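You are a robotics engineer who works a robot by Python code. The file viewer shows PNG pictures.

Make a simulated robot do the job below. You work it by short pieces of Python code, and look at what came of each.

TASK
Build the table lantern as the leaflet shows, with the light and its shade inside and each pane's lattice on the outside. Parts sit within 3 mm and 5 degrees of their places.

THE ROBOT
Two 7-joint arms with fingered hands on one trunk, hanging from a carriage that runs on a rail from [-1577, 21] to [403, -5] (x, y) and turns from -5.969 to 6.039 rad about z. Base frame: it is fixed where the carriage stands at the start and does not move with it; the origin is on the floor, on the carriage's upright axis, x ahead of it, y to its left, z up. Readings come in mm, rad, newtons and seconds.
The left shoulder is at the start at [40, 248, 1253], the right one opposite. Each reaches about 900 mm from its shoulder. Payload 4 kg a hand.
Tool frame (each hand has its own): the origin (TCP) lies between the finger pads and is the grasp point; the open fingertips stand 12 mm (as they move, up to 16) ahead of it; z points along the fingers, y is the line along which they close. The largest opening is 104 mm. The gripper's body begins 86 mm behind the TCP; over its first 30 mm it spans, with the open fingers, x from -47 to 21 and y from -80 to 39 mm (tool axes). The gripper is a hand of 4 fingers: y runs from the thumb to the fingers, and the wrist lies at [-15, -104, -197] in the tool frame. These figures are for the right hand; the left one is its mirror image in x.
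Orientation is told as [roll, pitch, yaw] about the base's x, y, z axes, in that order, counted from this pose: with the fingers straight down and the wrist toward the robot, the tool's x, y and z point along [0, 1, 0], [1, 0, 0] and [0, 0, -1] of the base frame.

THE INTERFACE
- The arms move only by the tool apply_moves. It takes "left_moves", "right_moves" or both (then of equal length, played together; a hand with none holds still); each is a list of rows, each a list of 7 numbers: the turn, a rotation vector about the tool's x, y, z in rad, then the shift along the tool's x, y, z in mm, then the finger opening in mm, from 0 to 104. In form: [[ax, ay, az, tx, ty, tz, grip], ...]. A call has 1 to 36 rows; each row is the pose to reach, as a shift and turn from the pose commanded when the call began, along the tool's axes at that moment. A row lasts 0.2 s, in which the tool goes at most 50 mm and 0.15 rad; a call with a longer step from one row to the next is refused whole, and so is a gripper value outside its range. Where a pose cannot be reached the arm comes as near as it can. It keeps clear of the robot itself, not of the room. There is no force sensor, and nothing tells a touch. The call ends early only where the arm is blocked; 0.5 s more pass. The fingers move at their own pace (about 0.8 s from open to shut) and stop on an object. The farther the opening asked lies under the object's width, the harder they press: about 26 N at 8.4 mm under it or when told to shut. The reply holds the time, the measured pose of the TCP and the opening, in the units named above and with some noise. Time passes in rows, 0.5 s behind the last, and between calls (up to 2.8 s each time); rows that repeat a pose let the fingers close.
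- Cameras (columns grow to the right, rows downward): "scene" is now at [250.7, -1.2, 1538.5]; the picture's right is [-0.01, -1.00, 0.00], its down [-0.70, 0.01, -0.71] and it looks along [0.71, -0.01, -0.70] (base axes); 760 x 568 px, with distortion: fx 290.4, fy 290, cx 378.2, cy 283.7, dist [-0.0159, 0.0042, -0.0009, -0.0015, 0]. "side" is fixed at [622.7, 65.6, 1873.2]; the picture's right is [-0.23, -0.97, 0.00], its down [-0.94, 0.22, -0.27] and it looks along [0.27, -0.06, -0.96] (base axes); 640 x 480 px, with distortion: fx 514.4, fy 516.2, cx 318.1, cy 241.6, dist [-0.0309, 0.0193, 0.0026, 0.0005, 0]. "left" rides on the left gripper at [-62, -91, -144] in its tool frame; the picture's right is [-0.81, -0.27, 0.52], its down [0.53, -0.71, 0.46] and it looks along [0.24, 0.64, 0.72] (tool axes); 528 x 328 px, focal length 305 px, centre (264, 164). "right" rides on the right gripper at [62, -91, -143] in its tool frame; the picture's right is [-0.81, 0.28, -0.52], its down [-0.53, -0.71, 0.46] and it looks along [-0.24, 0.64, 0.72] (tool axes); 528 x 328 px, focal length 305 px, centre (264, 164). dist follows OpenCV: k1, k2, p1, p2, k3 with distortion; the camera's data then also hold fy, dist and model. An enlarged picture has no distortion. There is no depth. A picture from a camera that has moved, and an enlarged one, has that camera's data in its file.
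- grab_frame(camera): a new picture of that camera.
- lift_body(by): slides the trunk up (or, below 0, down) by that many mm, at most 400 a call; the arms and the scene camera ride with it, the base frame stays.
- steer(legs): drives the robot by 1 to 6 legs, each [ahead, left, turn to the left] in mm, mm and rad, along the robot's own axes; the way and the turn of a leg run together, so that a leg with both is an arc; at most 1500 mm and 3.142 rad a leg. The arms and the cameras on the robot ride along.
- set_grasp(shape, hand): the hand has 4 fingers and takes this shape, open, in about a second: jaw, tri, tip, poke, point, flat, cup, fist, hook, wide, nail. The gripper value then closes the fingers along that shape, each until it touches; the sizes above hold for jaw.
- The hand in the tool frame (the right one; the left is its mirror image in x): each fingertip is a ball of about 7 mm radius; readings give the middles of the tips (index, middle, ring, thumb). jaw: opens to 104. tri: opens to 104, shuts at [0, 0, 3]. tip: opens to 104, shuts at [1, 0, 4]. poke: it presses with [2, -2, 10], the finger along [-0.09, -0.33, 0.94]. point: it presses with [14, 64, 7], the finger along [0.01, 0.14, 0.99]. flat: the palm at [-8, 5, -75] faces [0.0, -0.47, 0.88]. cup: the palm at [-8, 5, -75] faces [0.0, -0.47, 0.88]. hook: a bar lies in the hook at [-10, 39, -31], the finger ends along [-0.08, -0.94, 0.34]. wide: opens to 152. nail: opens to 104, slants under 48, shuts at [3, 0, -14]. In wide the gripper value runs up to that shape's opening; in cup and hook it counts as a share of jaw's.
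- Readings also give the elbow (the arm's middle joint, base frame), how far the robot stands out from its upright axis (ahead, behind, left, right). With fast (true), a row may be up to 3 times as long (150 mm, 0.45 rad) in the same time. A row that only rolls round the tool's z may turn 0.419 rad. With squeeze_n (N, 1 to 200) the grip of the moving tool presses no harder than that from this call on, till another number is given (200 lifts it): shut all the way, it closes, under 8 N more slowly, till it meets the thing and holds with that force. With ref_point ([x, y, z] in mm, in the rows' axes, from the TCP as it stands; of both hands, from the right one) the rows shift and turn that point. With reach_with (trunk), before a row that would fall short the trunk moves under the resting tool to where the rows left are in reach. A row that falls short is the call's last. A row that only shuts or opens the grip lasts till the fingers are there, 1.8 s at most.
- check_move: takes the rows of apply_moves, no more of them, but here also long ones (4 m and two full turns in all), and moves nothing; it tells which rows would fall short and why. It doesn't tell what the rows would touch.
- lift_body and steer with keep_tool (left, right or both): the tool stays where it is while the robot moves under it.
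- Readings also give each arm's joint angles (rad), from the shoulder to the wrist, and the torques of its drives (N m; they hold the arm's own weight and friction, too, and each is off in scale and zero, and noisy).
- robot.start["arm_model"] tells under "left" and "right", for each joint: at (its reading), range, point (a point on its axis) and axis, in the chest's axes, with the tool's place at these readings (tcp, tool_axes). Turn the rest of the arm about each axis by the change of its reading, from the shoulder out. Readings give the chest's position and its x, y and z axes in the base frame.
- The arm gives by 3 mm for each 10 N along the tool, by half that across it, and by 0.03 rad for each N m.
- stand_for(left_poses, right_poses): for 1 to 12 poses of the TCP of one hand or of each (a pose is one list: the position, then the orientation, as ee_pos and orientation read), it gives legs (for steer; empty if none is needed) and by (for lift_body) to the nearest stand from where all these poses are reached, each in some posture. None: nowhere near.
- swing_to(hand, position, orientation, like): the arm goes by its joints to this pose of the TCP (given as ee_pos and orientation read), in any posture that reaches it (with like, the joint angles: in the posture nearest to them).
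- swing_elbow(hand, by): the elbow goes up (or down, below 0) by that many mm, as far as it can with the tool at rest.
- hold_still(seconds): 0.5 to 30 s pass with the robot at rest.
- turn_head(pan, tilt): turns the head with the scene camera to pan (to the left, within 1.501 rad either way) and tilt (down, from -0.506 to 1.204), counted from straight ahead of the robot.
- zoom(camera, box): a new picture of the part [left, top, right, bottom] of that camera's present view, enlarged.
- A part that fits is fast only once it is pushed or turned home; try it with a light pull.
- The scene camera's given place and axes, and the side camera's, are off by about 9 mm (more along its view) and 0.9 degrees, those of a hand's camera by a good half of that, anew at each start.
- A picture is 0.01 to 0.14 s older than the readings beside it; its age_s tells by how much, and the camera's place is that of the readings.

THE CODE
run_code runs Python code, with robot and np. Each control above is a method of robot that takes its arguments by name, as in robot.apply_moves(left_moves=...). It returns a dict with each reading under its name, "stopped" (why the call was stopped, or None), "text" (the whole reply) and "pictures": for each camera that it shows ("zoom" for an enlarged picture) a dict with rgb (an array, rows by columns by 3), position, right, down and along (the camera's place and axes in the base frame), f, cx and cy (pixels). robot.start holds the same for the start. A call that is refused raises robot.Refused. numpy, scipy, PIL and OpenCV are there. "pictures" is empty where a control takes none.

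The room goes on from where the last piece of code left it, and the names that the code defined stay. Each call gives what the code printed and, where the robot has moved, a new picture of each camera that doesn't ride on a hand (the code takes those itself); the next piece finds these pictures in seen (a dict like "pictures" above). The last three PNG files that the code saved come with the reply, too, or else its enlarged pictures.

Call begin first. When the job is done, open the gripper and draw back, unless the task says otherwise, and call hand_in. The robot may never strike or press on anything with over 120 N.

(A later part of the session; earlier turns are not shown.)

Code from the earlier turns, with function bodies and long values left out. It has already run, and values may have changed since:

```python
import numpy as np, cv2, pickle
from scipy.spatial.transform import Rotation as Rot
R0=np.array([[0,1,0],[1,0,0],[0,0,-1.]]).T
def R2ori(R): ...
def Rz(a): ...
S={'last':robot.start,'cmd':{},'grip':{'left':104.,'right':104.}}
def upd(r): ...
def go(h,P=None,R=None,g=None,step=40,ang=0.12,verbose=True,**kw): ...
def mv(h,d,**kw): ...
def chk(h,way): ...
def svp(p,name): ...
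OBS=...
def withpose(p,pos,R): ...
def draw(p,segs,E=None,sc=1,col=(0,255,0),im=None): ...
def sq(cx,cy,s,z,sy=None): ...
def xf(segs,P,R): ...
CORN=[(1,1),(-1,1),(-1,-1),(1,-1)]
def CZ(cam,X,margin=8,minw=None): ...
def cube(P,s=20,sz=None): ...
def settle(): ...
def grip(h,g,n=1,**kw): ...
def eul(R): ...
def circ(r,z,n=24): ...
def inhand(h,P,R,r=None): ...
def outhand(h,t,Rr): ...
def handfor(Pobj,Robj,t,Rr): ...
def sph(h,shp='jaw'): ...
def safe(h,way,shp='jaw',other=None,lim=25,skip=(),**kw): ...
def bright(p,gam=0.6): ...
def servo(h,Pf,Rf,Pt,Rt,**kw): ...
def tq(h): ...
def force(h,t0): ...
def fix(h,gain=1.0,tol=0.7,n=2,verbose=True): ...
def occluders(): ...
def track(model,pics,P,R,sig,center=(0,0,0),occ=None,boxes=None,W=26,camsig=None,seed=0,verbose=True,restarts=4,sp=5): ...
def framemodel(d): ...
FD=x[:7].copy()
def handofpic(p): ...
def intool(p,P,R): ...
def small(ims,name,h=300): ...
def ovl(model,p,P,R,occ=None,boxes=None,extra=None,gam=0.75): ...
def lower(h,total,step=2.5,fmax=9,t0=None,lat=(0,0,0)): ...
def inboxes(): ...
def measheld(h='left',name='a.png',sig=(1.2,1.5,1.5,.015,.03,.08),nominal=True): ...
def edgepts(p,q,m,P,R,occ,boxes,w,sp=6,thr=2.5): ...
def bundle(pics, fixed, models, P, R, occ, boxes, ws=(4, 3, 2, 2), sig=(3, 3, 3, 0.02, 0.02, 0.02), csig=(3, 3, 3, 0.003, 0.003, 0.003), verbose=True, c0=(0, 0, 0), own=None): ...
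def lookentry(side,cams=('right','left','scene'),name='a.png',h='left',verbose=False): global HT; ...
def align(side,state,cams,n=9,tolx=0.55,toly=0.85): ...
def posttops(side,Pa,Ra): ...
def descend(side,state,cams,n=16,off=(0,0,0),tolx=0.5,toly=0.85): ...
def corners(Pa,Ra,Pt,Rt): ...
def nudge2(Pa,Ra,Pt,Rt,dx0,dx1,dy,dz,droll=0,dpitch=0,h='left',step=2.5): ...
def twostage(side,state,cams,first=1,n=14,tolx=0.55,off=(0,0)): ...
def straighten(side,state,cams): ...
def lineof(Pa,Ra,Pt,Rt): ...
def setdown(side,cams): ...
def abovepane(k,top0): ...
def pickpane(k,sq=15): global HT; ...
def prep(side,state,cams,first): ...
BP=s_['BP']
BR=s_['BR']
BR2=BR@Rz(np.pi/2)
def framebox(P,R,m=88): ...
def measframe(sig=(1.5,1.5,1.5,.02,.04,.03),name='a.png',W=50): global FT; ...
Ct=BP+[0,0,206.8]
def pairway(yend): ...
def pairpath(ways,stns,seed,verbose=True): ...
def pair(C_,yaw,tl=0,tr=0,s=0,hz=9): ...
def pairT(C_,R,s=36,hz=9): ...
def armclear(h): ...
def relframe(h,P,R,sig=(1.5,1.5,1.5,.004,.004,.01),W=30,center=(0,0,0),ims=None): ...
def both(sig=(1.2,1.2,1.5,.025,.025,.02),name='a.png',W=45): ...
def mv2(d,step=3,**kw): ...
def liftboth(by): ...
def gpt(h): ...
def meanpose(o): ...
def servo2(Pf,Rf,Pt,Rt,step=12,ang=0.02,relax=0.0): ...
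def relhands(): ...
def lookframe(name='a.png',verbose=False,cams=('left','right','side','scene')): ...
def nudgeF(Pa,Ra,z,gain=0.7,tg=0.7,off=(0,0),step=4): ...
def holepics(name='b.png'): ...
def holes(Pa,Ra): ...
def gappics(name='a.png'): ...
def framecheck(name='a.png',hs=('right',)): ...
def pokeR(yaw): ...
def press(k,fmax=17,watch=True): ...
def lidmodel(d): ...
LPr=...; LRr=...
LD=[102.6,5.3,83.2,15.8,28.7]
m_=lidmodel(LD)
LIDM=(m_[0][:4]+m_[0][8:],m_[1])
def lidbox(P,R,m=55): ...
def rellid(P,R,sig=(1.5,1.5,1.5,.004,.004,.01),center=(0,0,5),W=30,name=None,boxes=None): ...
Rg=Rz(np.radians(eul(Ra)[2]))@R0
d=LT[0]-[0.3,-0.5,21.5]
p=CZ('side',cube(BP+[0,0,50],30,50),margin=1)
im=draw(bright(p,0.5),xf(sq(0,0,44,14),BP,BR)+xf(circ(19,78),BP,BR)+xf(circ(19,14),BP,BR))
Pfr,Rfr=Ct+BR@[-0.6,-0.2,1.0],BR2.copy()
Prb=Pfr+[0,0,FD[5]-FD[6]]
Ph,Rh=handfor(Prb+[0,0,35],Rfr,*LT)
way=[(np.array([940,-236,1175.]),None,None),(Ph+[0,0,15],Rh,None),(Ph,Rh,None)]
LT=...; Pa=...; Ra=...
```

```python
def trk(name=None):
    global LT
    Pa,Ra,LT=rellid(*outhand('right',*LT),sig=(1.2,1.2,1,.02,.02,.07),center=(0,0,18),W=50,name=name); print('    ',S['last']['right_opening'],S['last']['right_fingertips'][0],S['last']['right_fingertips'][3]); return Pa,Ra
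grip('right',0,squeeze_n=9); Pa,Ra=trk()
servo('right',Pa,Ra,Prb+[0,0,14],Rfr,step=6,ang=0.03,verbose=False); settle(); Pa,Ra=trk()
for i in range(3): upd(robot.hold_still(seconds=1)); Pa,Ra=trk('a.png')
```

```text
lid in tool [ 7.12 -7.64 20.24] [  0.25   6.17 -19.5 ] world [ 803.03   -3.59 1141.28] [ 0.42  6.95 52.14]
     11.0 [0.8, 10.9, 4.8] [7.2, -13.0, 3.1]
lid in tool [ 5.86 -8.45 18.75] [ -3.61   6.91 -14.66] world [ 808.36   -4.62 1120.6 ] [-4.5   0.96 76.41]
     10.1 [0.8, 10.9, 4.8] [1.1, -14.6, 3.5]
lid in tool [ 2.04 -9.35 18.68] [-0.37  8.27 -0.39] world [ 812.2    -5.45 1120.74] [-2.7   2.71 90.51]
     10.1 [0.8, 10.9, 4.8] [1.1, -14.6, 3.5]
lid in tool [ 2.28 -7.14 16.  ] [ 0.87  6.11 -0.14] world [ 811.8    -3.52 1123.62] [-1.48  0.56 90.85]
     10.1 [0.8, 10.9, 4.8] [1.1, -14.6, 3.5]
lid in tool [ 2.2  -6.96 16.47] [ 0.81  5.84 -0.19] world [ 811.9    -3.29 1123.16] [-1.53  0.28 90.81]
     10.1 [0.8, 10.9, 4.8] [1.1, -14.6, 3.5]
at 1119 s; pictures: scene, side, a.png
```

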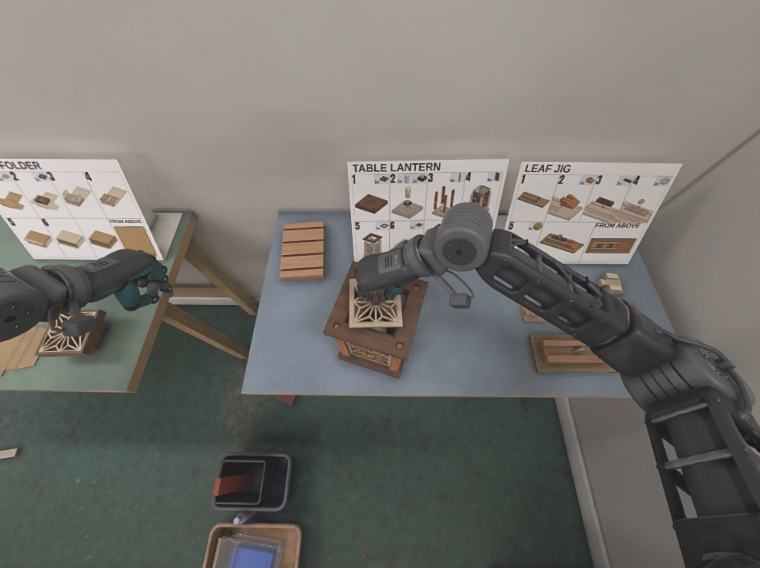

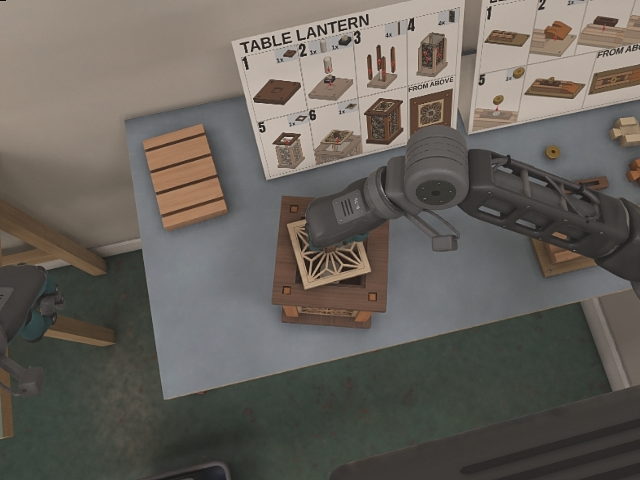

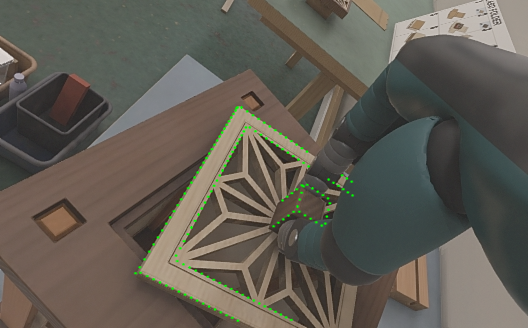

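```python
Pa,Ra=trk()
assert abs(eul(R0@LT[1])[2])<3
servo('right',Pa,Ra,Prb+[0,0,15],Rfr,step=4,ang=0.04,verbose=False); settle()
FD2=list(FD); FMt=framemodel(FD2)
def looklid(name='a.png',verbose=False,cams=('right','side','scene')):
    global LT
    settle(); occ=occluders(); P,R=outhand('right',*LT); ph=CZ('right',lidbox(P,R,62),margin=4)
    Pm,Rm=track(LIDM,[ph],P,R,(1,1,1,.02,.02,.05),(0,0,18),occ,None,camsig={'right':1e-6},verbose=False,W=45); LT=intool(ph,Pm,Rm)
    fatL=[((-53,-53,-1),(53,53,7))]; pics=[]
    for c in cams:
        p=CZ(c,framebox(Pfr,Rfr,87),margin=2); s={'right':2.2,'scene':1.5,'side':0.7}[c]
        Pa,Ra=track(FMt,[p],Pfr,Rfr,(s,s,s,.002,.002,.003),(0,0,10),occ,[(fatL,Pm,Rm)],camsig={c:1e-6},verbose=False,restarts=2,W=20)
        if verbose: print('  reg',c,Rfr.T@(Pa-Pfr))
        D=Rfr@Ra.T; pics.append(withpose(p,Pfr+D@(p['position']-Pa),D@p['_R']))
    Ph,Rh=handofpic(pics[0]); Pq,Rq=Ph+Rh@LT[0],Rh@LT[1]
    Pq,Rq=track(LIDM,pics,Pq,Rq,(1.2,1.2,1.2,.008,.008,.006),(0,0,5),occ,None,camsig={c:1e-4 for c in cams},W=16,verbose=False,restarts=2)
    Pa,Ra,qs=bundle(pics,(FMt,Pfr,Rfr),[LIDM]*len(pics),Pq,Rq,occ,[],csig=(1.5,1.5,1.5,.002,.002,.002),verbose=verbose,ws=(3,2.5,2,2))
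    cs=np.array([Rfr.T@(Pa+Ra@[a*51.3,b*51.3,0]-Prb)-[a*51.3,b*51.3,0] for a,b in CORN])
    print('lid rel',Rfr.T@(Pa-Prb),eul(Rfr.T@Ra),'corners',np.round(cs,1).tolist(),'inhand',eul(R0@LT[1]))
    if name: small([ovl(FMt,dict(p,rgb=ovl(LIDM,p,Pa,Ra,occ)),Pfr,Rfr,occ,[(LIDM[1],Pa,Ra)],gam=1) for p in qs],name,380)
    return Pa,Ra,cs
Pa,Ra,cs=looklid(verbose=True)
```

```text
lid in tool [ 2.24 -7.12 16.14] [ 0.87  6.06 -0.18] world [ 811.84   -3.48 1123.48] [-1.48  0.51 90.82]
     10.1 [0.8, 10.9, 4.8] [1.1, -14.6, 3.5]
  reg right [-2.26  0.12  0.41]
  reg side [-0.15  0.69  2.24]
  reg scene [0.38 0.11 1.26]
  bundle [('right', 129, 0.44, 144, 0.15), ('side', 215, 0.17, 453, 0.28), ('scene', 207, 0.18, 441, 0.15)]
lid rel [ 5.8  -0.37  9.89] [-0.29 -2.91  0.66] corners [[5.1, 0.2, 12.2], [5.3, -1.0, 7.0], [6.4, -1.0, 7.5], [6.3, 0.2, 12.8]] inhand [ 1.12  6.18 -0.08]
at 1122 s; pictures: scene, side, a.png
```

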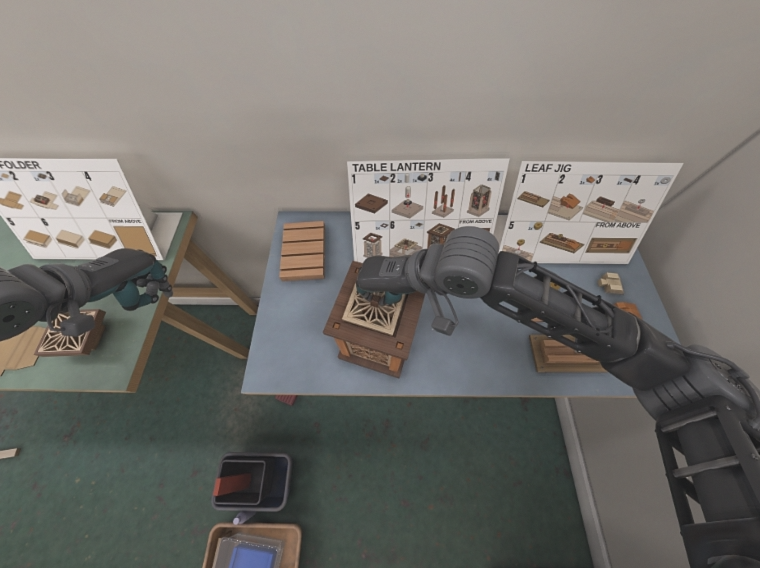

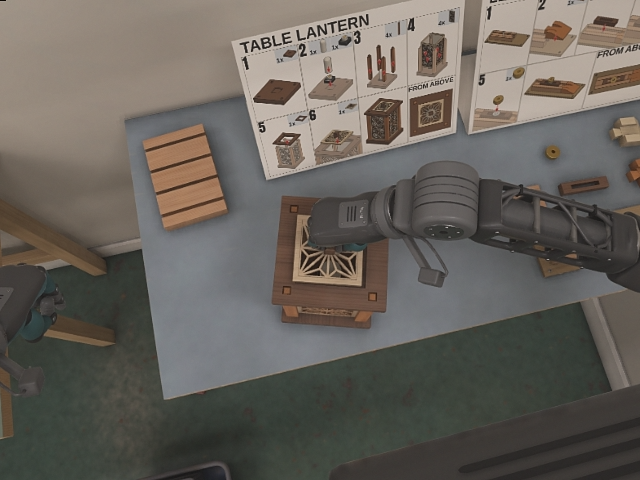

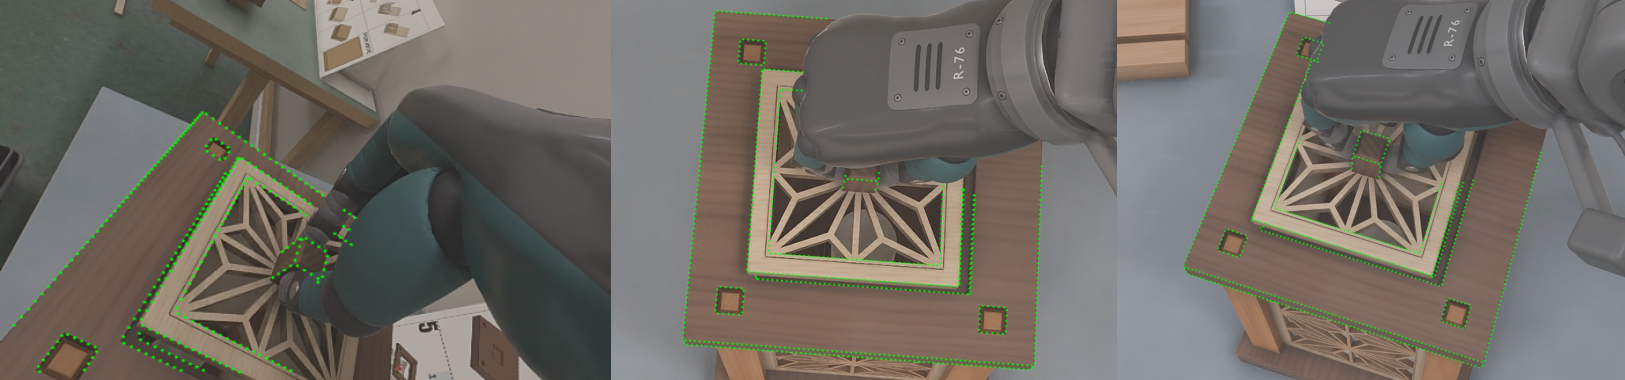

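```python
def looklid(name='a.png',verbose=False,cams=('right','side','scene')):
    global LT
    settle(); occ=occluders(); Pm,Rm=outhand('right',*LT)
    fatL=[((-54,-54,-1),(54,54,7))]; pics=[]
    for c in cams:
        p=CZ(c,framebox(Pfr,Rfr,87),margin=2); s={'right':2.2,'scene':1.5,'side':0.7}[c]
        Pa,Ra=track(FMt,[p],Pfr,Rfr,(s,s,s,.002,.002,.003),(0,0,10),occ,[(fatL,Pm,Rm)],camsig={c:1e-6},verbose=False,restarts=2,W=20)
        D=Rfr@Ra.T; pics.append(withpose(p,Pfr+D@(p['position']-Pa),D@p['_R']))
    Ph,Rh=handofpic(pics[0]); Pq,Rq=Ph+Rh@LT[0],Rh@LT[1]
    Pq,Rq=track(LIDM,pics,Pq,Rq,(1,1,1,.012,.012,.025),(0,0,12),occ,None,camsig={c:1e-4 for c in cams},W=24,verbose=False,restarts=3)
    Pa,Ra,qs=bundle(pics,(FMt,Pfr,Rfr),[LIDM]*len(pics),Pq,Rq,occ,[],csig=(1.5,1.5,1.5,.002,.002,.002),verbose=verbose,ws=(3,2.5,2,2))
    LT=intool(qs[0],Pa,Ra)
    cs=np.array([Rfr.T@(Pa+Ra@[a*51.3,b*51.3,0]-Prb)-[a*51.3,b*51.3,0] for a,b in CORN])
    print('lid rel',Rfr.T@(Pa-Prb),eul(Rfr.T@Ra),'corners',np.round(cs,1).tolist(),'inhand',LT[0],eul(R0@LT[1]))
    if name: small([ovl(FMt,dict(p,rgb=ovl(LIDM,p,Pa,Ra,occ)),Pfr,Rfr,occ,[(LIDM[1],Pa,Ra)],gam=1) for p in qs],name,380)
    return Pa,Ra,cs
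LT=inhand('right',Pa,Ra)
def nudgeL(Pa,Ra,z,gain=0.7,tg=0.7):
    e=Rfr.T@(Pa-Prb); a=Rot.from_matrix(Rfr.T@Ra).as_rotvec()
    servo('right',Pa,Ra,Prb+Rfr@[e[0]*(1-gain),e[1]*(1-gain),z],Rfr@Rot.from_rotvec(a*(1-np.array([tg,tg,gain]))).as_matrix(),step=3,ang=0.03,verbose=False)
nudgeL(Pa,Ra,10.5,0.9,0.9); Pa,Ra,cs=looklid(verbose=True)
nudgeL(Pa,Ra,8.5,0.7,0.7); Pa,Ra,cs=looklid(verbose=True)
```

```text
bundle [('right', 129, 0.39, 144, 0.12), ('side', 210, 0.17, 497, 0.33), ('scene', 196, 0.22, 423, 0.15)]
lid rel [-0.01 -0.38 10.64] [-0.03 -0.4  -0.13] corners [[0.1, -0.5, 11.0], [0.1, -0.3, 10.3], [-0.1, -0.3, 10.3], [-0.1, -0.5, 11.0]] inhand [ 1.84 -4.94 20.6 ] [0.87 3.42 0.25]
  bundle [('right', 129, 0.29, 116, 0.15), ('side', 212, 0.27, 475, 0.33), ('scene', 193, 0.27, 422, 0.14)]
lid rel [-0.13  1.61  7.84] [-0.32  0.01  0.11] corners [[-0.2, 1.7, 7.5], [-0.2, 1.5, 7.6], [-0.0, 1.5, 8.1], [-0.0, 1.7, 8.1]] inhand [ 2.9  -5.02 20.44] [0.57 3.42 0.18]
at 1125 s; pictures: scene, side, a.png
```

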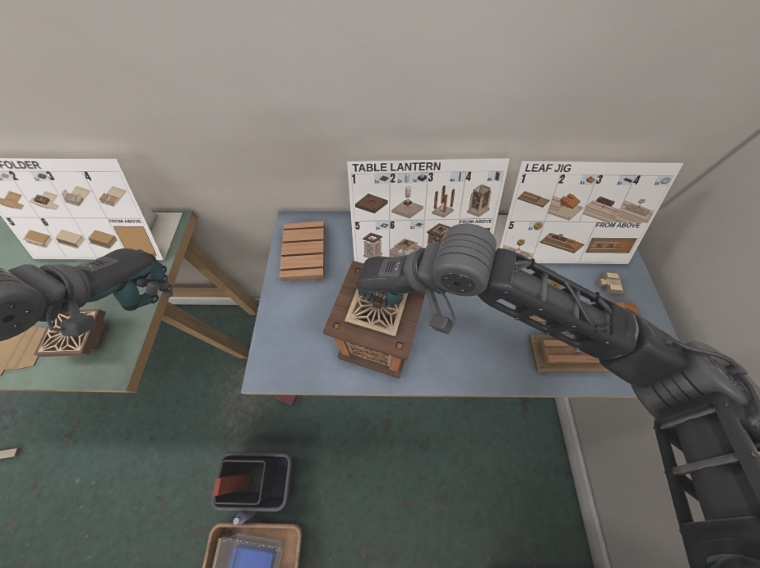

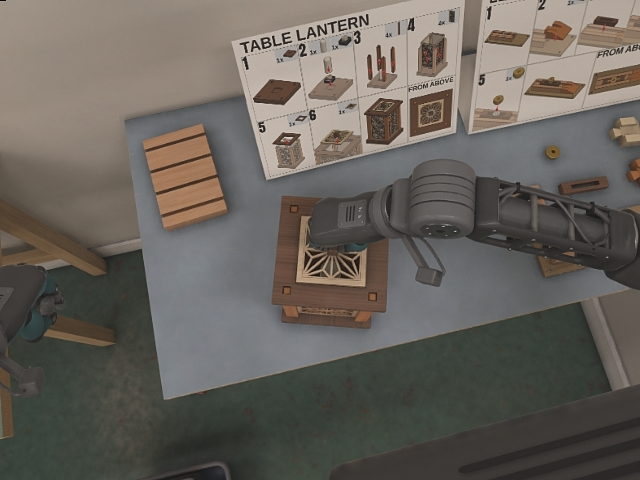

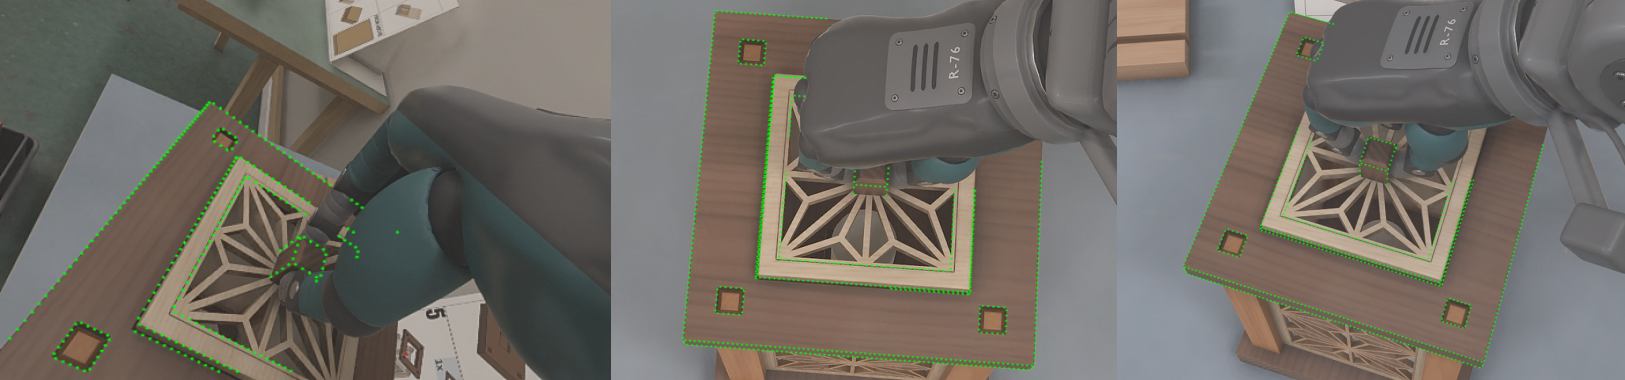

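```python
import inspect
Pa,Ra,cs=looklid()
```

```text
lid rel [-0.19  1.51  7.87] [-0.34  0.02  0.09] corners [[-0.3, 1.6, 7.5], [-0.3, 1.4, 7.6], [-0.1, 1.4, 8.2], [-0.1, 1.6, 8.2]] inhand [ 2.88 -5.07 20.31] [0.58 3.49 0.18]
at 1125 s; pictures: scene, side, a.png
```

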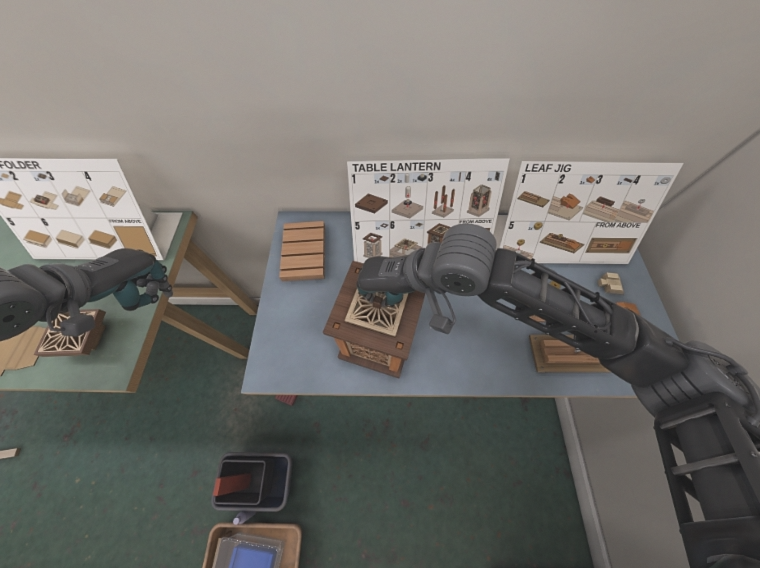

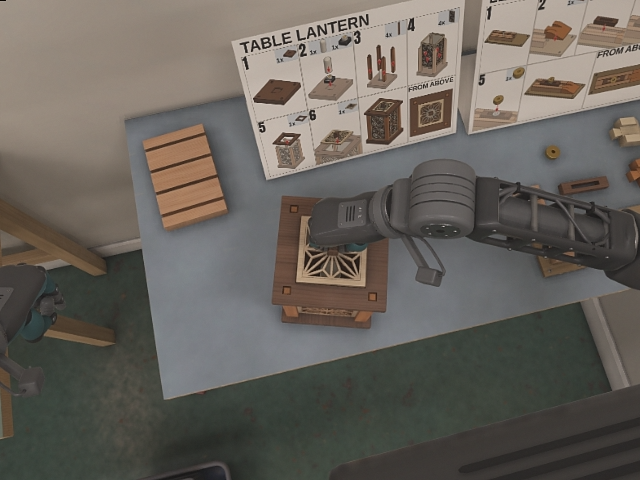

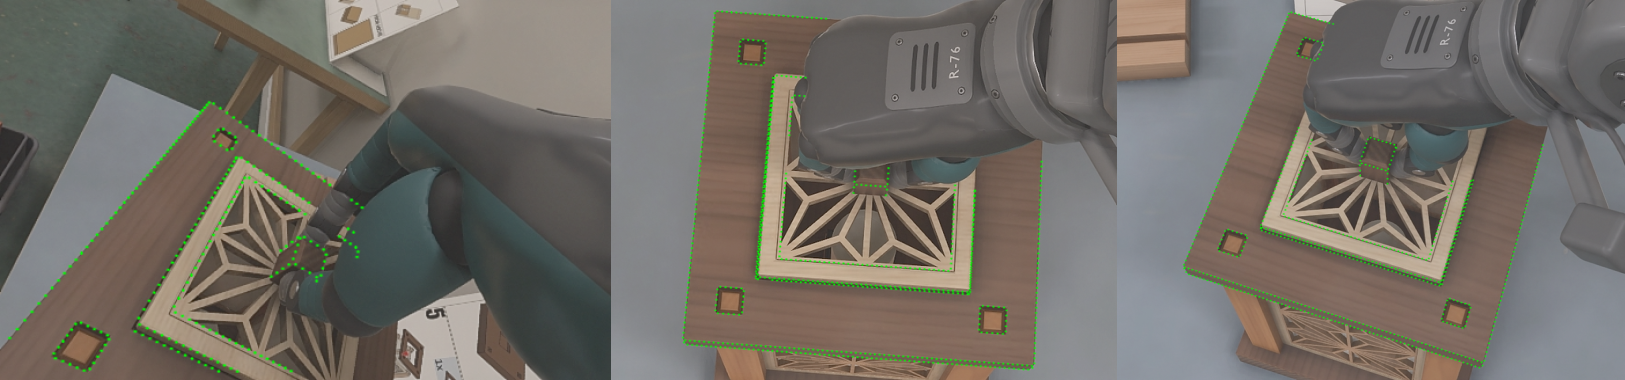

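```python
t0L=tq('right')
nudgeL(Pa,Ra,6.6,gain=0.7,tg=0.3); Pa,Ra,cs=looklid(); print(force('right',t0L))
```

```text
lid rel [-0.04 -0.83  6.35] [-1.25  0.21 -0.2 ] corners [[0.1, -1.0, 5.0], [0.1, -0.7, 5.4], [-0.2, -0.6, 7.7], [-0.2, -1.0, 7.3]] inhand [ 1.38 -5.02 20.68] [-0.41  3.57 -0.11]
[-0.14 -0.04  0.13]
at 1126 s; pictures: scene, side, a.png
```

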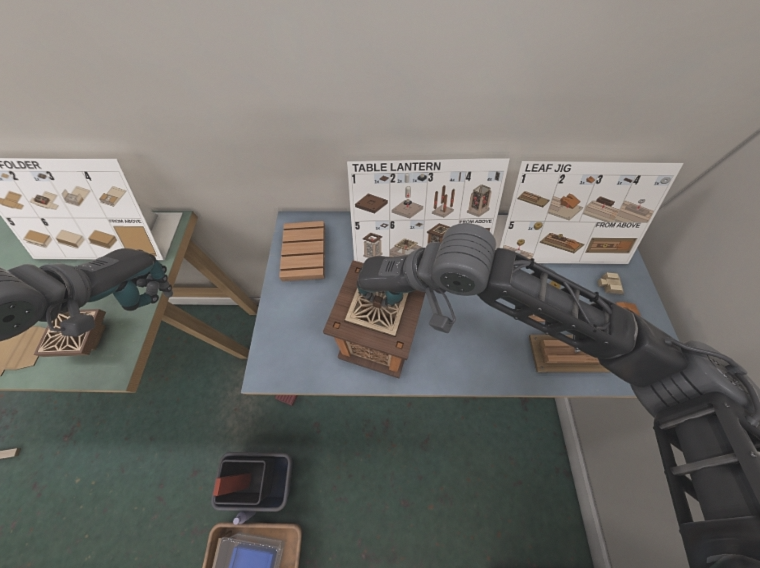

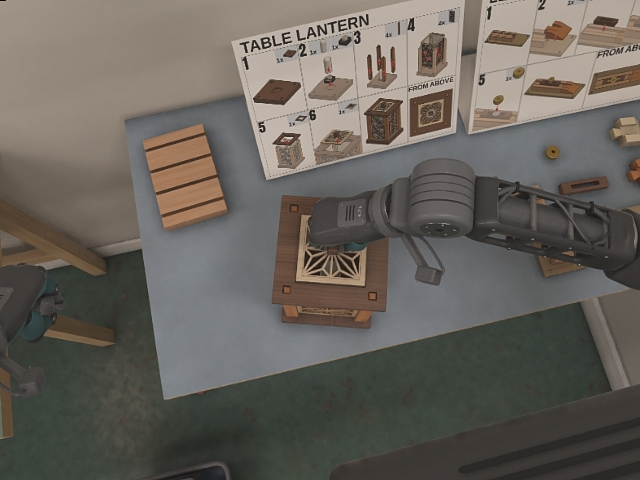

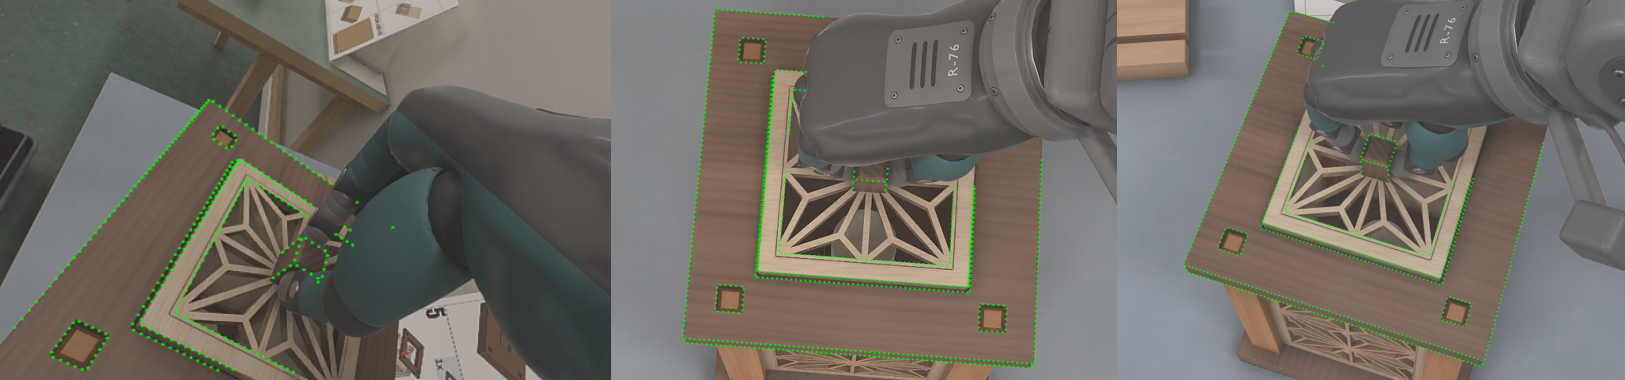

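```python
for i in range(3):
    Pa,Ra,cs=looklid()
ps=[CZ(c,framebox(Pfr,Rfr,62),margin=2) for c in ('side','scene')]
small([p['rgb'] for p in ps],'b.png',700)
```

```text
lid rel [-0.04 -0.82  6.4 ] [-1.17  0.23 -0.22] corners [[0.1, -1.0, 5.2], [0.1, -0.6, 5.6], [-0.2, -0.6, 7.7], [-0.2, -1.0, 7.2]] inhand [ 1.42 -5.05 20.57] [-0.43  3.6  -0.13]
lid rel [-0.02 -0.83  6.38] [-1.15  0.23 -0.21] corners [[0.2, -1.0, 5.2], [0.2, -0.7, 5.6], [-0.2, -0.6, 7.6], [-0.2, -1.0, 7.2]] inhand [ 1.41 -5.05 20.53] [-0.42  3.64 -0.13]
lid rel [-0.02 -0.82  6.37] [-1.17  0.22 -0.2 ] corners [[0.2, -1.0, 5.1], [0.2, -0.7, 5.5], [-0.2, -0.6, 7.6], [-0.2, -1.0, 7.2]] inhand [ 1.4  -5.04 20.58] [-0.37  3.62 -0.12]
at 1128 s; pictures: scene, side, a.png, b.png
```

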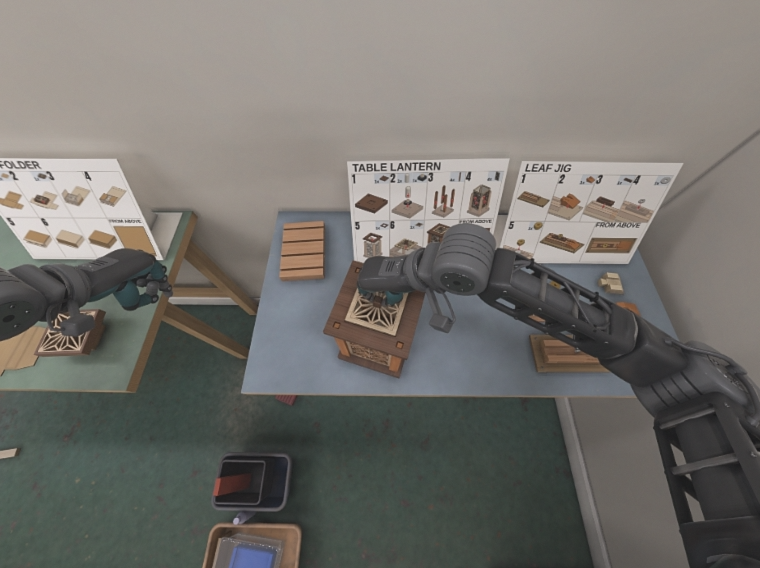

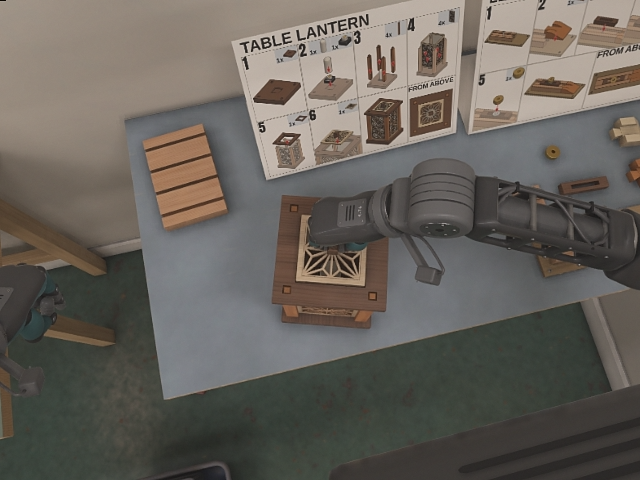

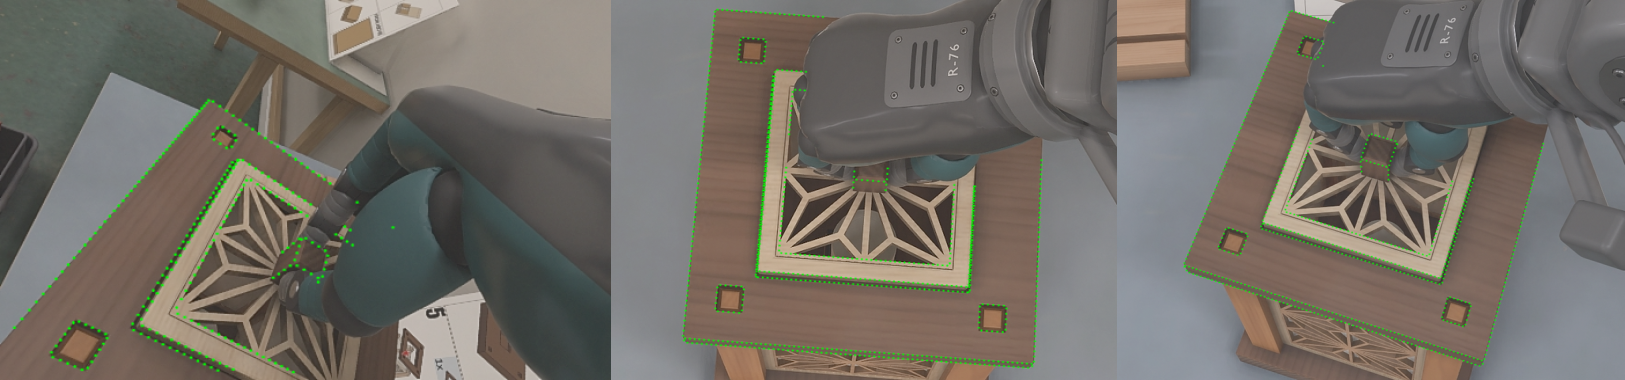

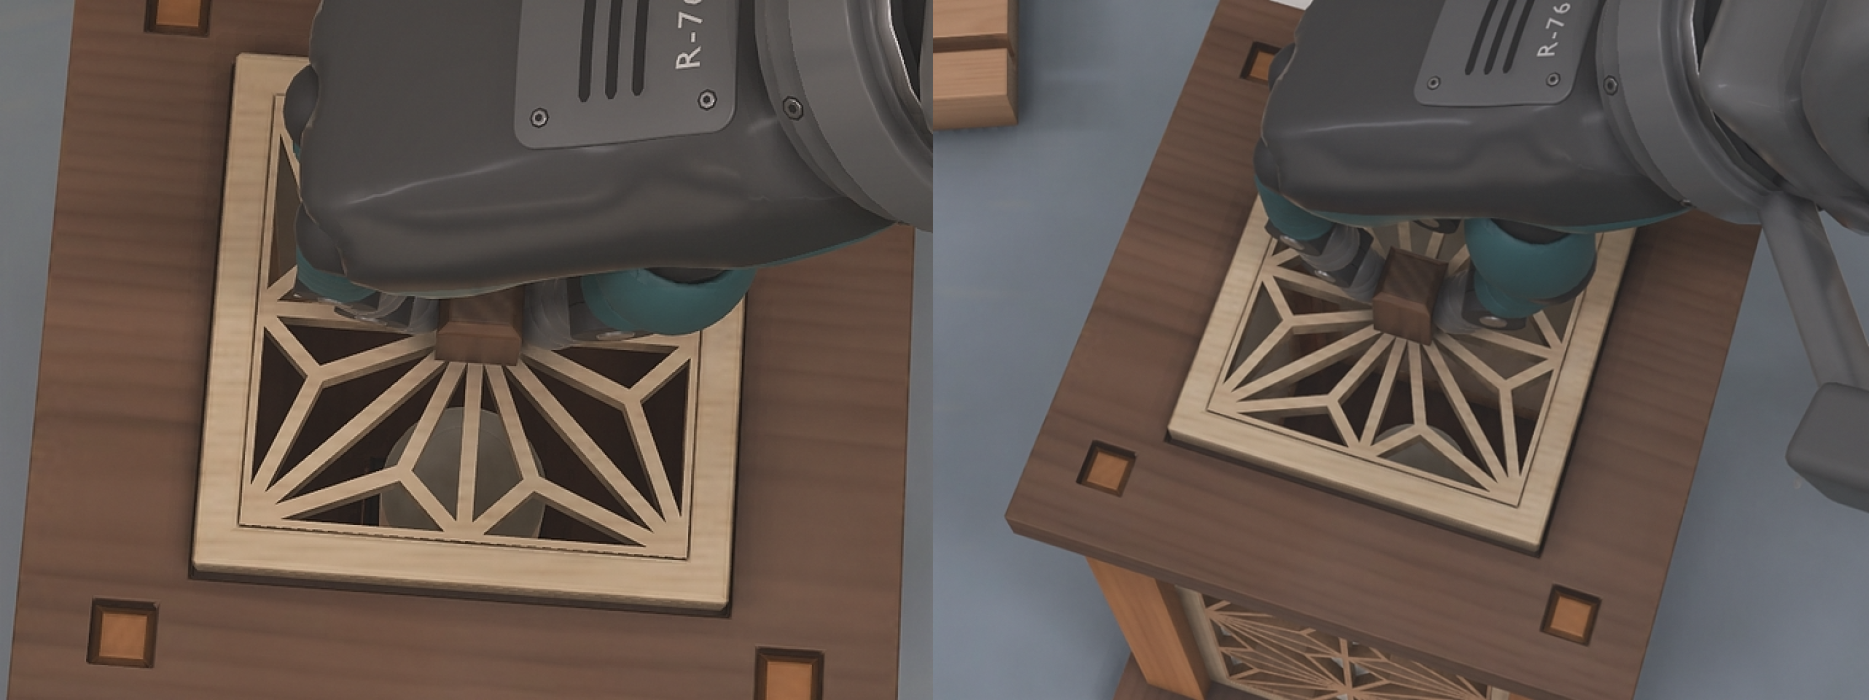

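```python
nudgeL(Pa,Ra,4.3,gain=0.5,tg=0.2); Pa,Ra,cs=looklid(); print(force('right',t0L))
```

```text
lid rel [ 0.06 -0.86  5.12] [-2.54  0.27 -0.21] corners [[0.2, -1.1, 2.6], [0.2, -0.7, 3.1], [-0.1, -0.6, 7.6], [-0.1, -1.0, 7.1]] inhand [ 0.72 -4.95 20.64] [-2.15  3.45 -0.14]
[-0.25 -0.37  0.81]
at 1129 s; pictures: scene, side, a.png
```

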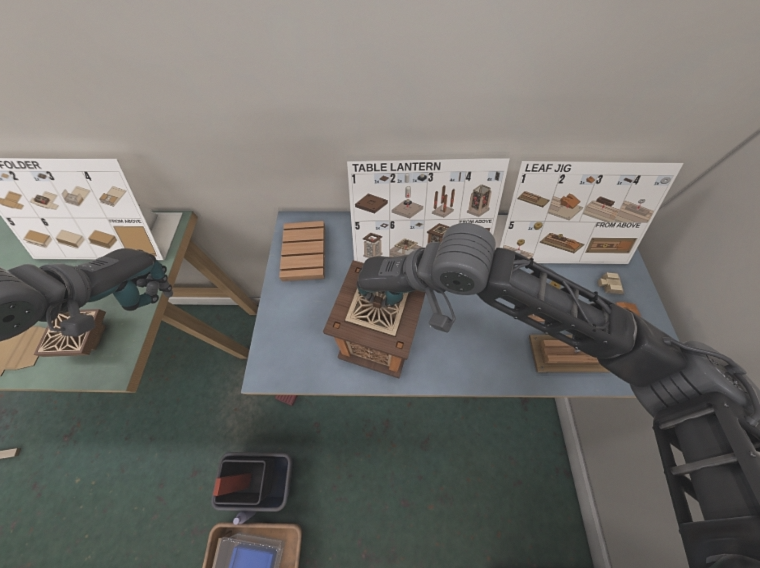

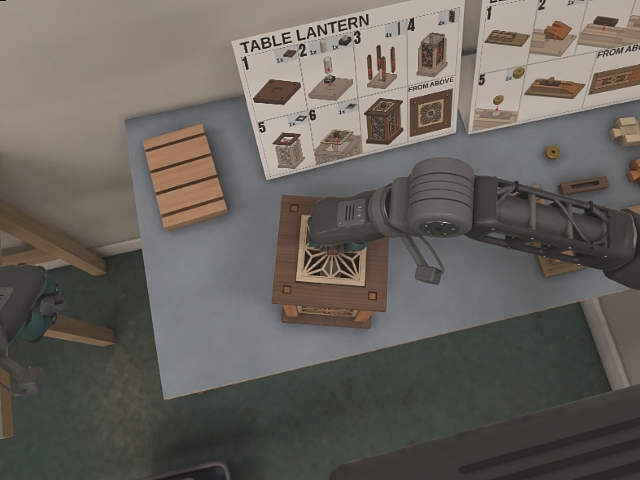

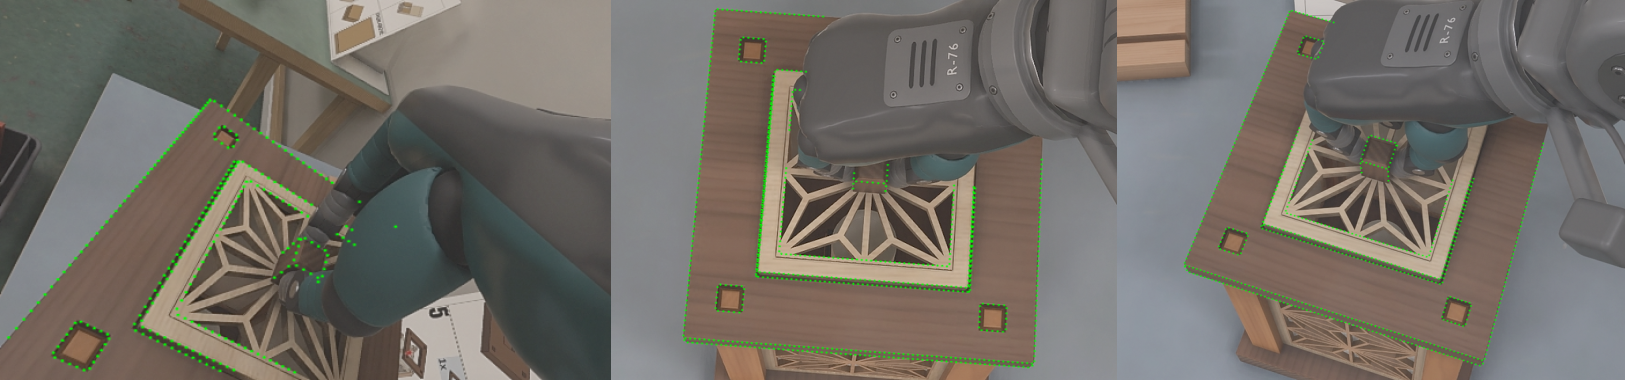

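```python
mv('right',Rfr@np.array([0,1.2,0.3]),step=1.5,verbose=False); Pa,Ra,cs=looklid(); print(force('right',t0L))
ps=[CZ(c,framebox(Pfr,Rfr,62),margin=2) for c in ('side','scene')]
small([p['rgb'] for p in ps],'b.png',700)
```

```text
lid rel [-0.05  0.51  6.11] [ 0.14  0.12 -0.09] corners [[0.0, 0.4, 6.1], [0.0, 0.6, 6.3], [-0.1, 0.6, 6.1], [-0.1, 0.4, 5.9]] inhand [ 1.64 -5.04 20.53] [ 0.55  3.44 -0.01]
[ 0.06 -0.   -0.06]
at 1130 s; pictures: scene, side, a.png, b.png
```

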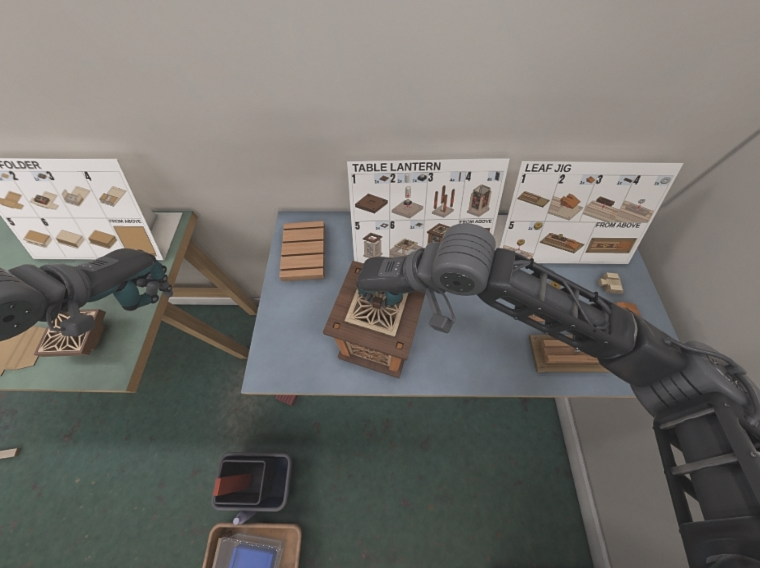

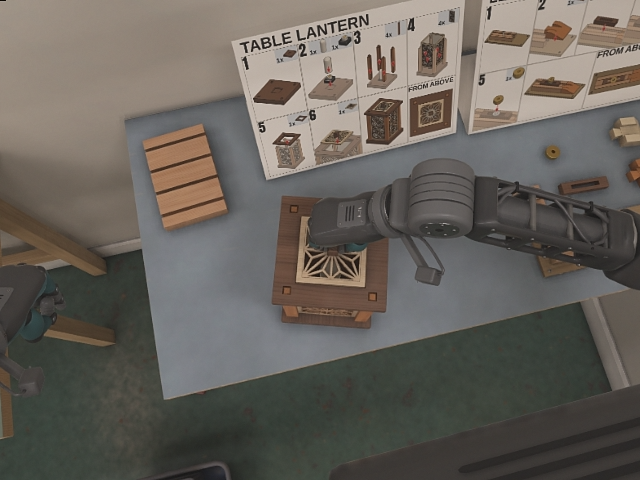

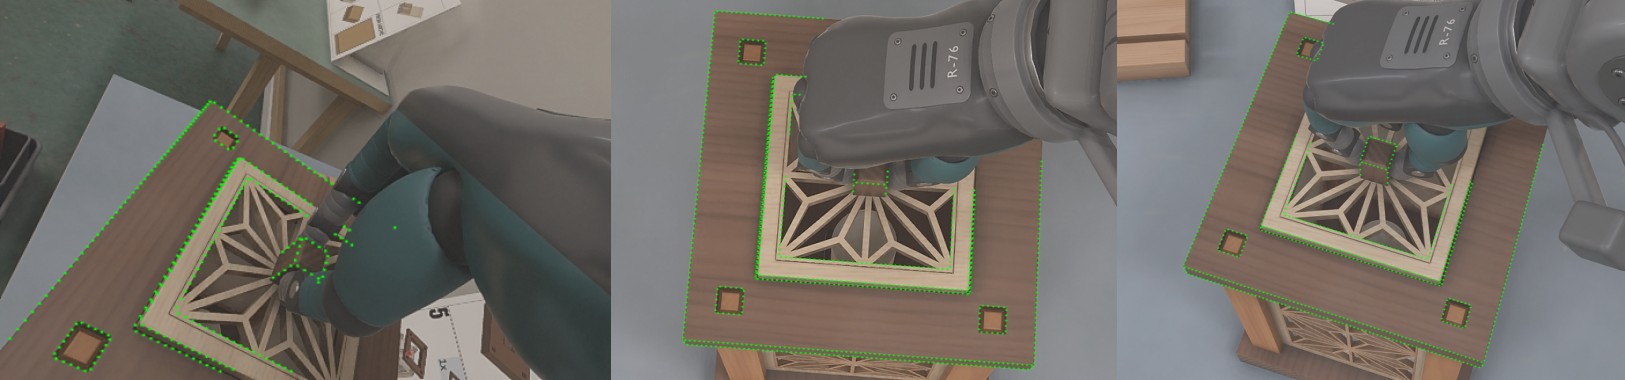

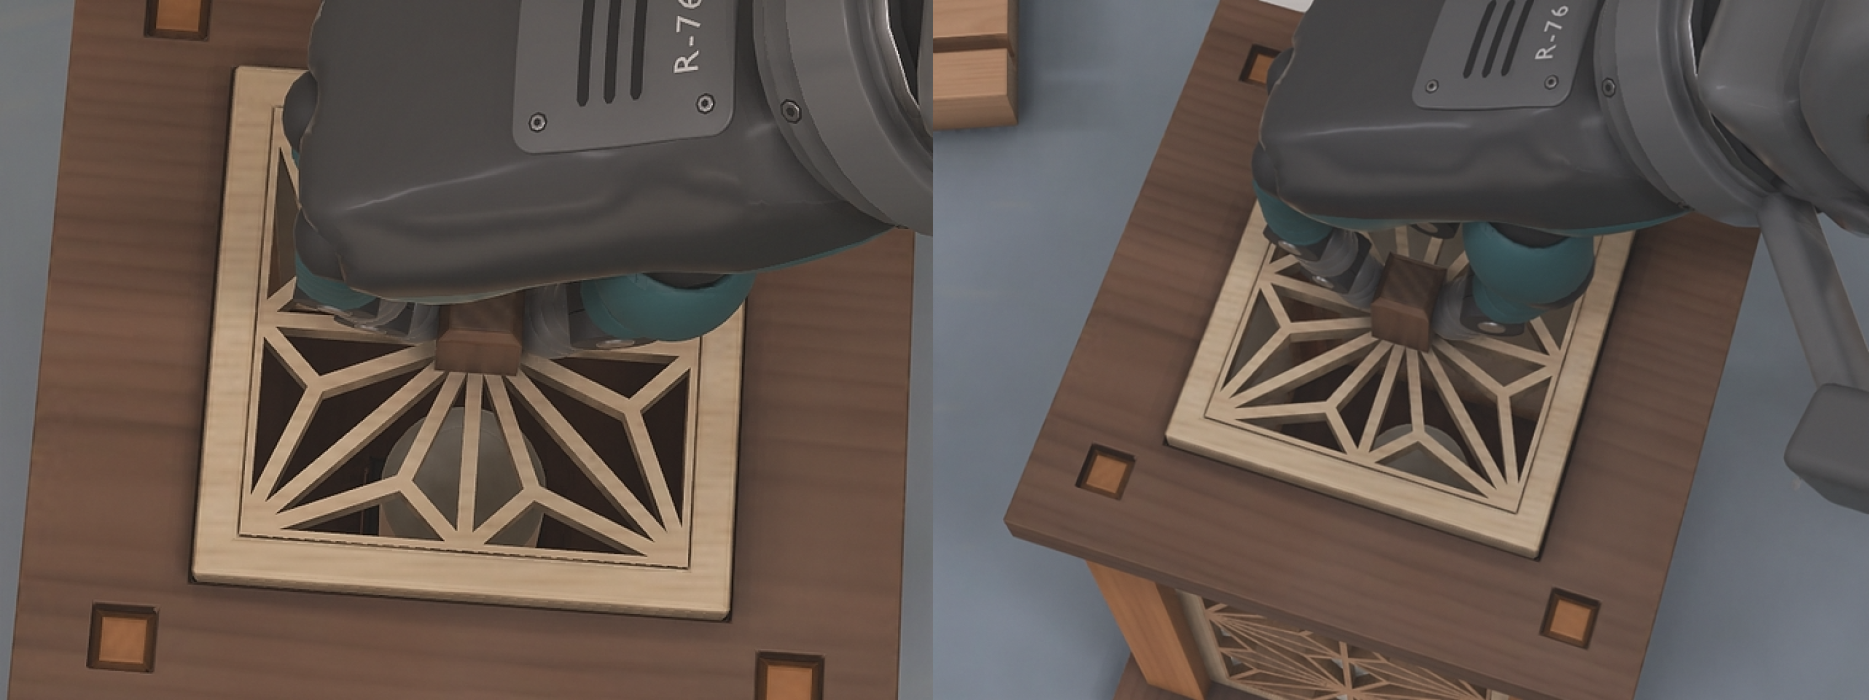

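```python
lower('right',2,step=2,fmax=2.5,t0=t0L); Pa,Ra,cs=looklid(); print(force('right',t0L))
```

```text
(2, np.float64(1.9), [-0.2, -0.7, 0.0])
lid rel [ 0.5  -0.12  3.71] [ 0.39  0.42 -0.05] corners [[0.5, -0.2, 3.7], [0.5, -0.1, 4.4], [0.5, -0.1, 3.7], [0.4, -0.2, 3.0]] inhand [ 1.71 -5.15 20.69] [0.78 3.71 0.06]
[ 0.19 -0.51 -0.27]
at 1131 s; pictures: scene, side, a.png
```

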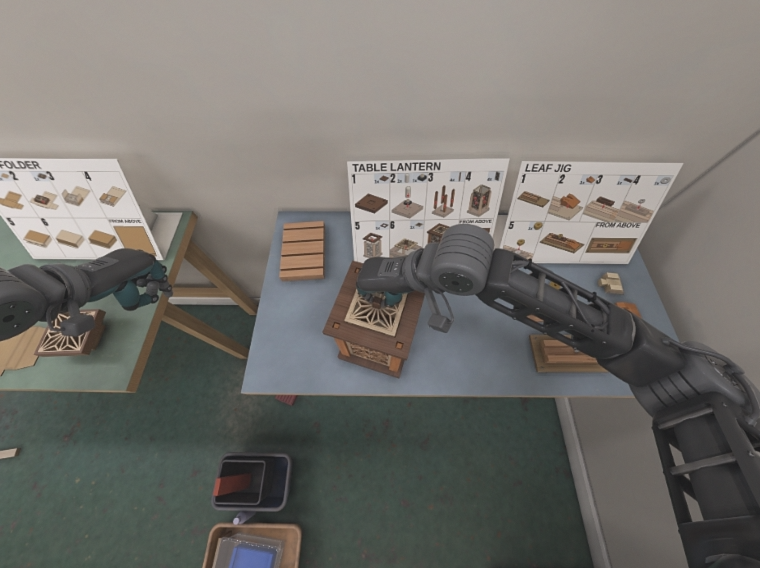

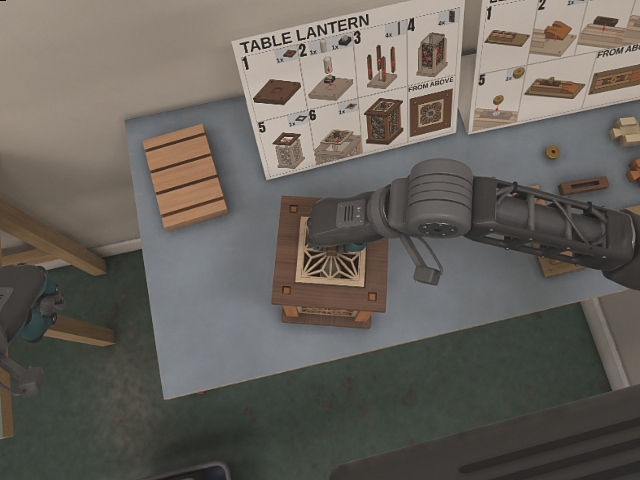

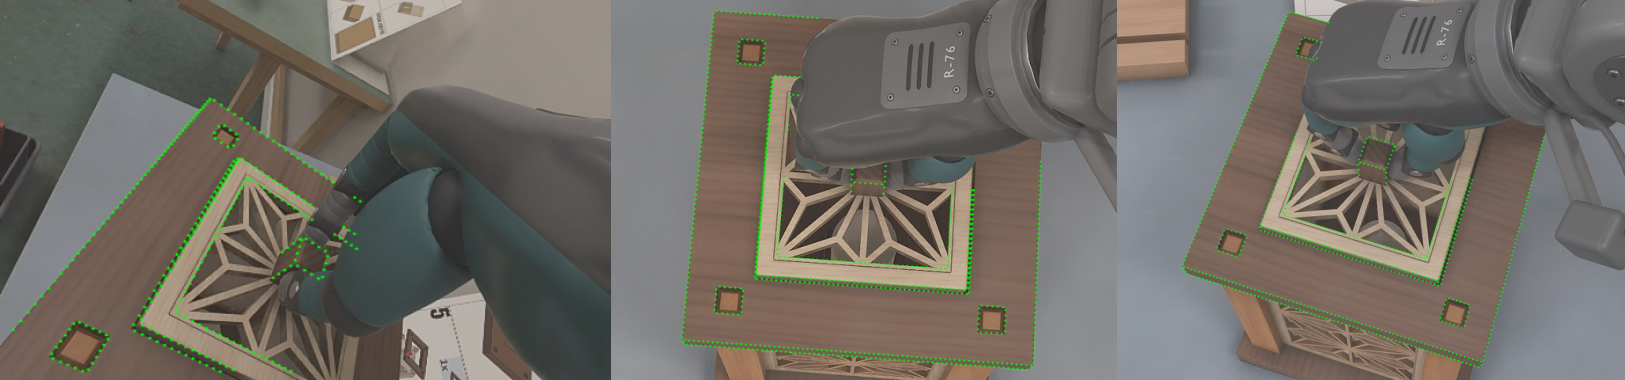

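```python
lower('right',4.5,step=1.5,fmax=2.0,t0=t0L,lat=Rfr@np.array([-0.4,0,0])); Pa,Ra,cs=looklid(); print(force('right',t0L))
ps=[CZ(c,framebox(Pfr,Rfr,62),margin=2) for c in ('side','scene')]
small([p['rgb'] for p in ps],'b.png',700)
```

```text
(1.5, np.float64(0.9), [0.2, 0.1, 0.4])
    (3.0, np.float64(1.2), [-1.1, -1.0, 4.3])
lid rel [ 0.5  -0.01  2.64] [-0.13  0.45 -0.06] corners [[0.6, -0.1, 2.1], [0.6, 0.0, 2.9], [0.4, 0.0, 3.2], [0.4, -0.1, 2.4]] inhand [ 1.51 -5.16 20.25] [0.31 3.73 0.02]
[-0.53 -0.59  3.96]
at 1133 s; pictures: scene, side, a.png, b.png
```

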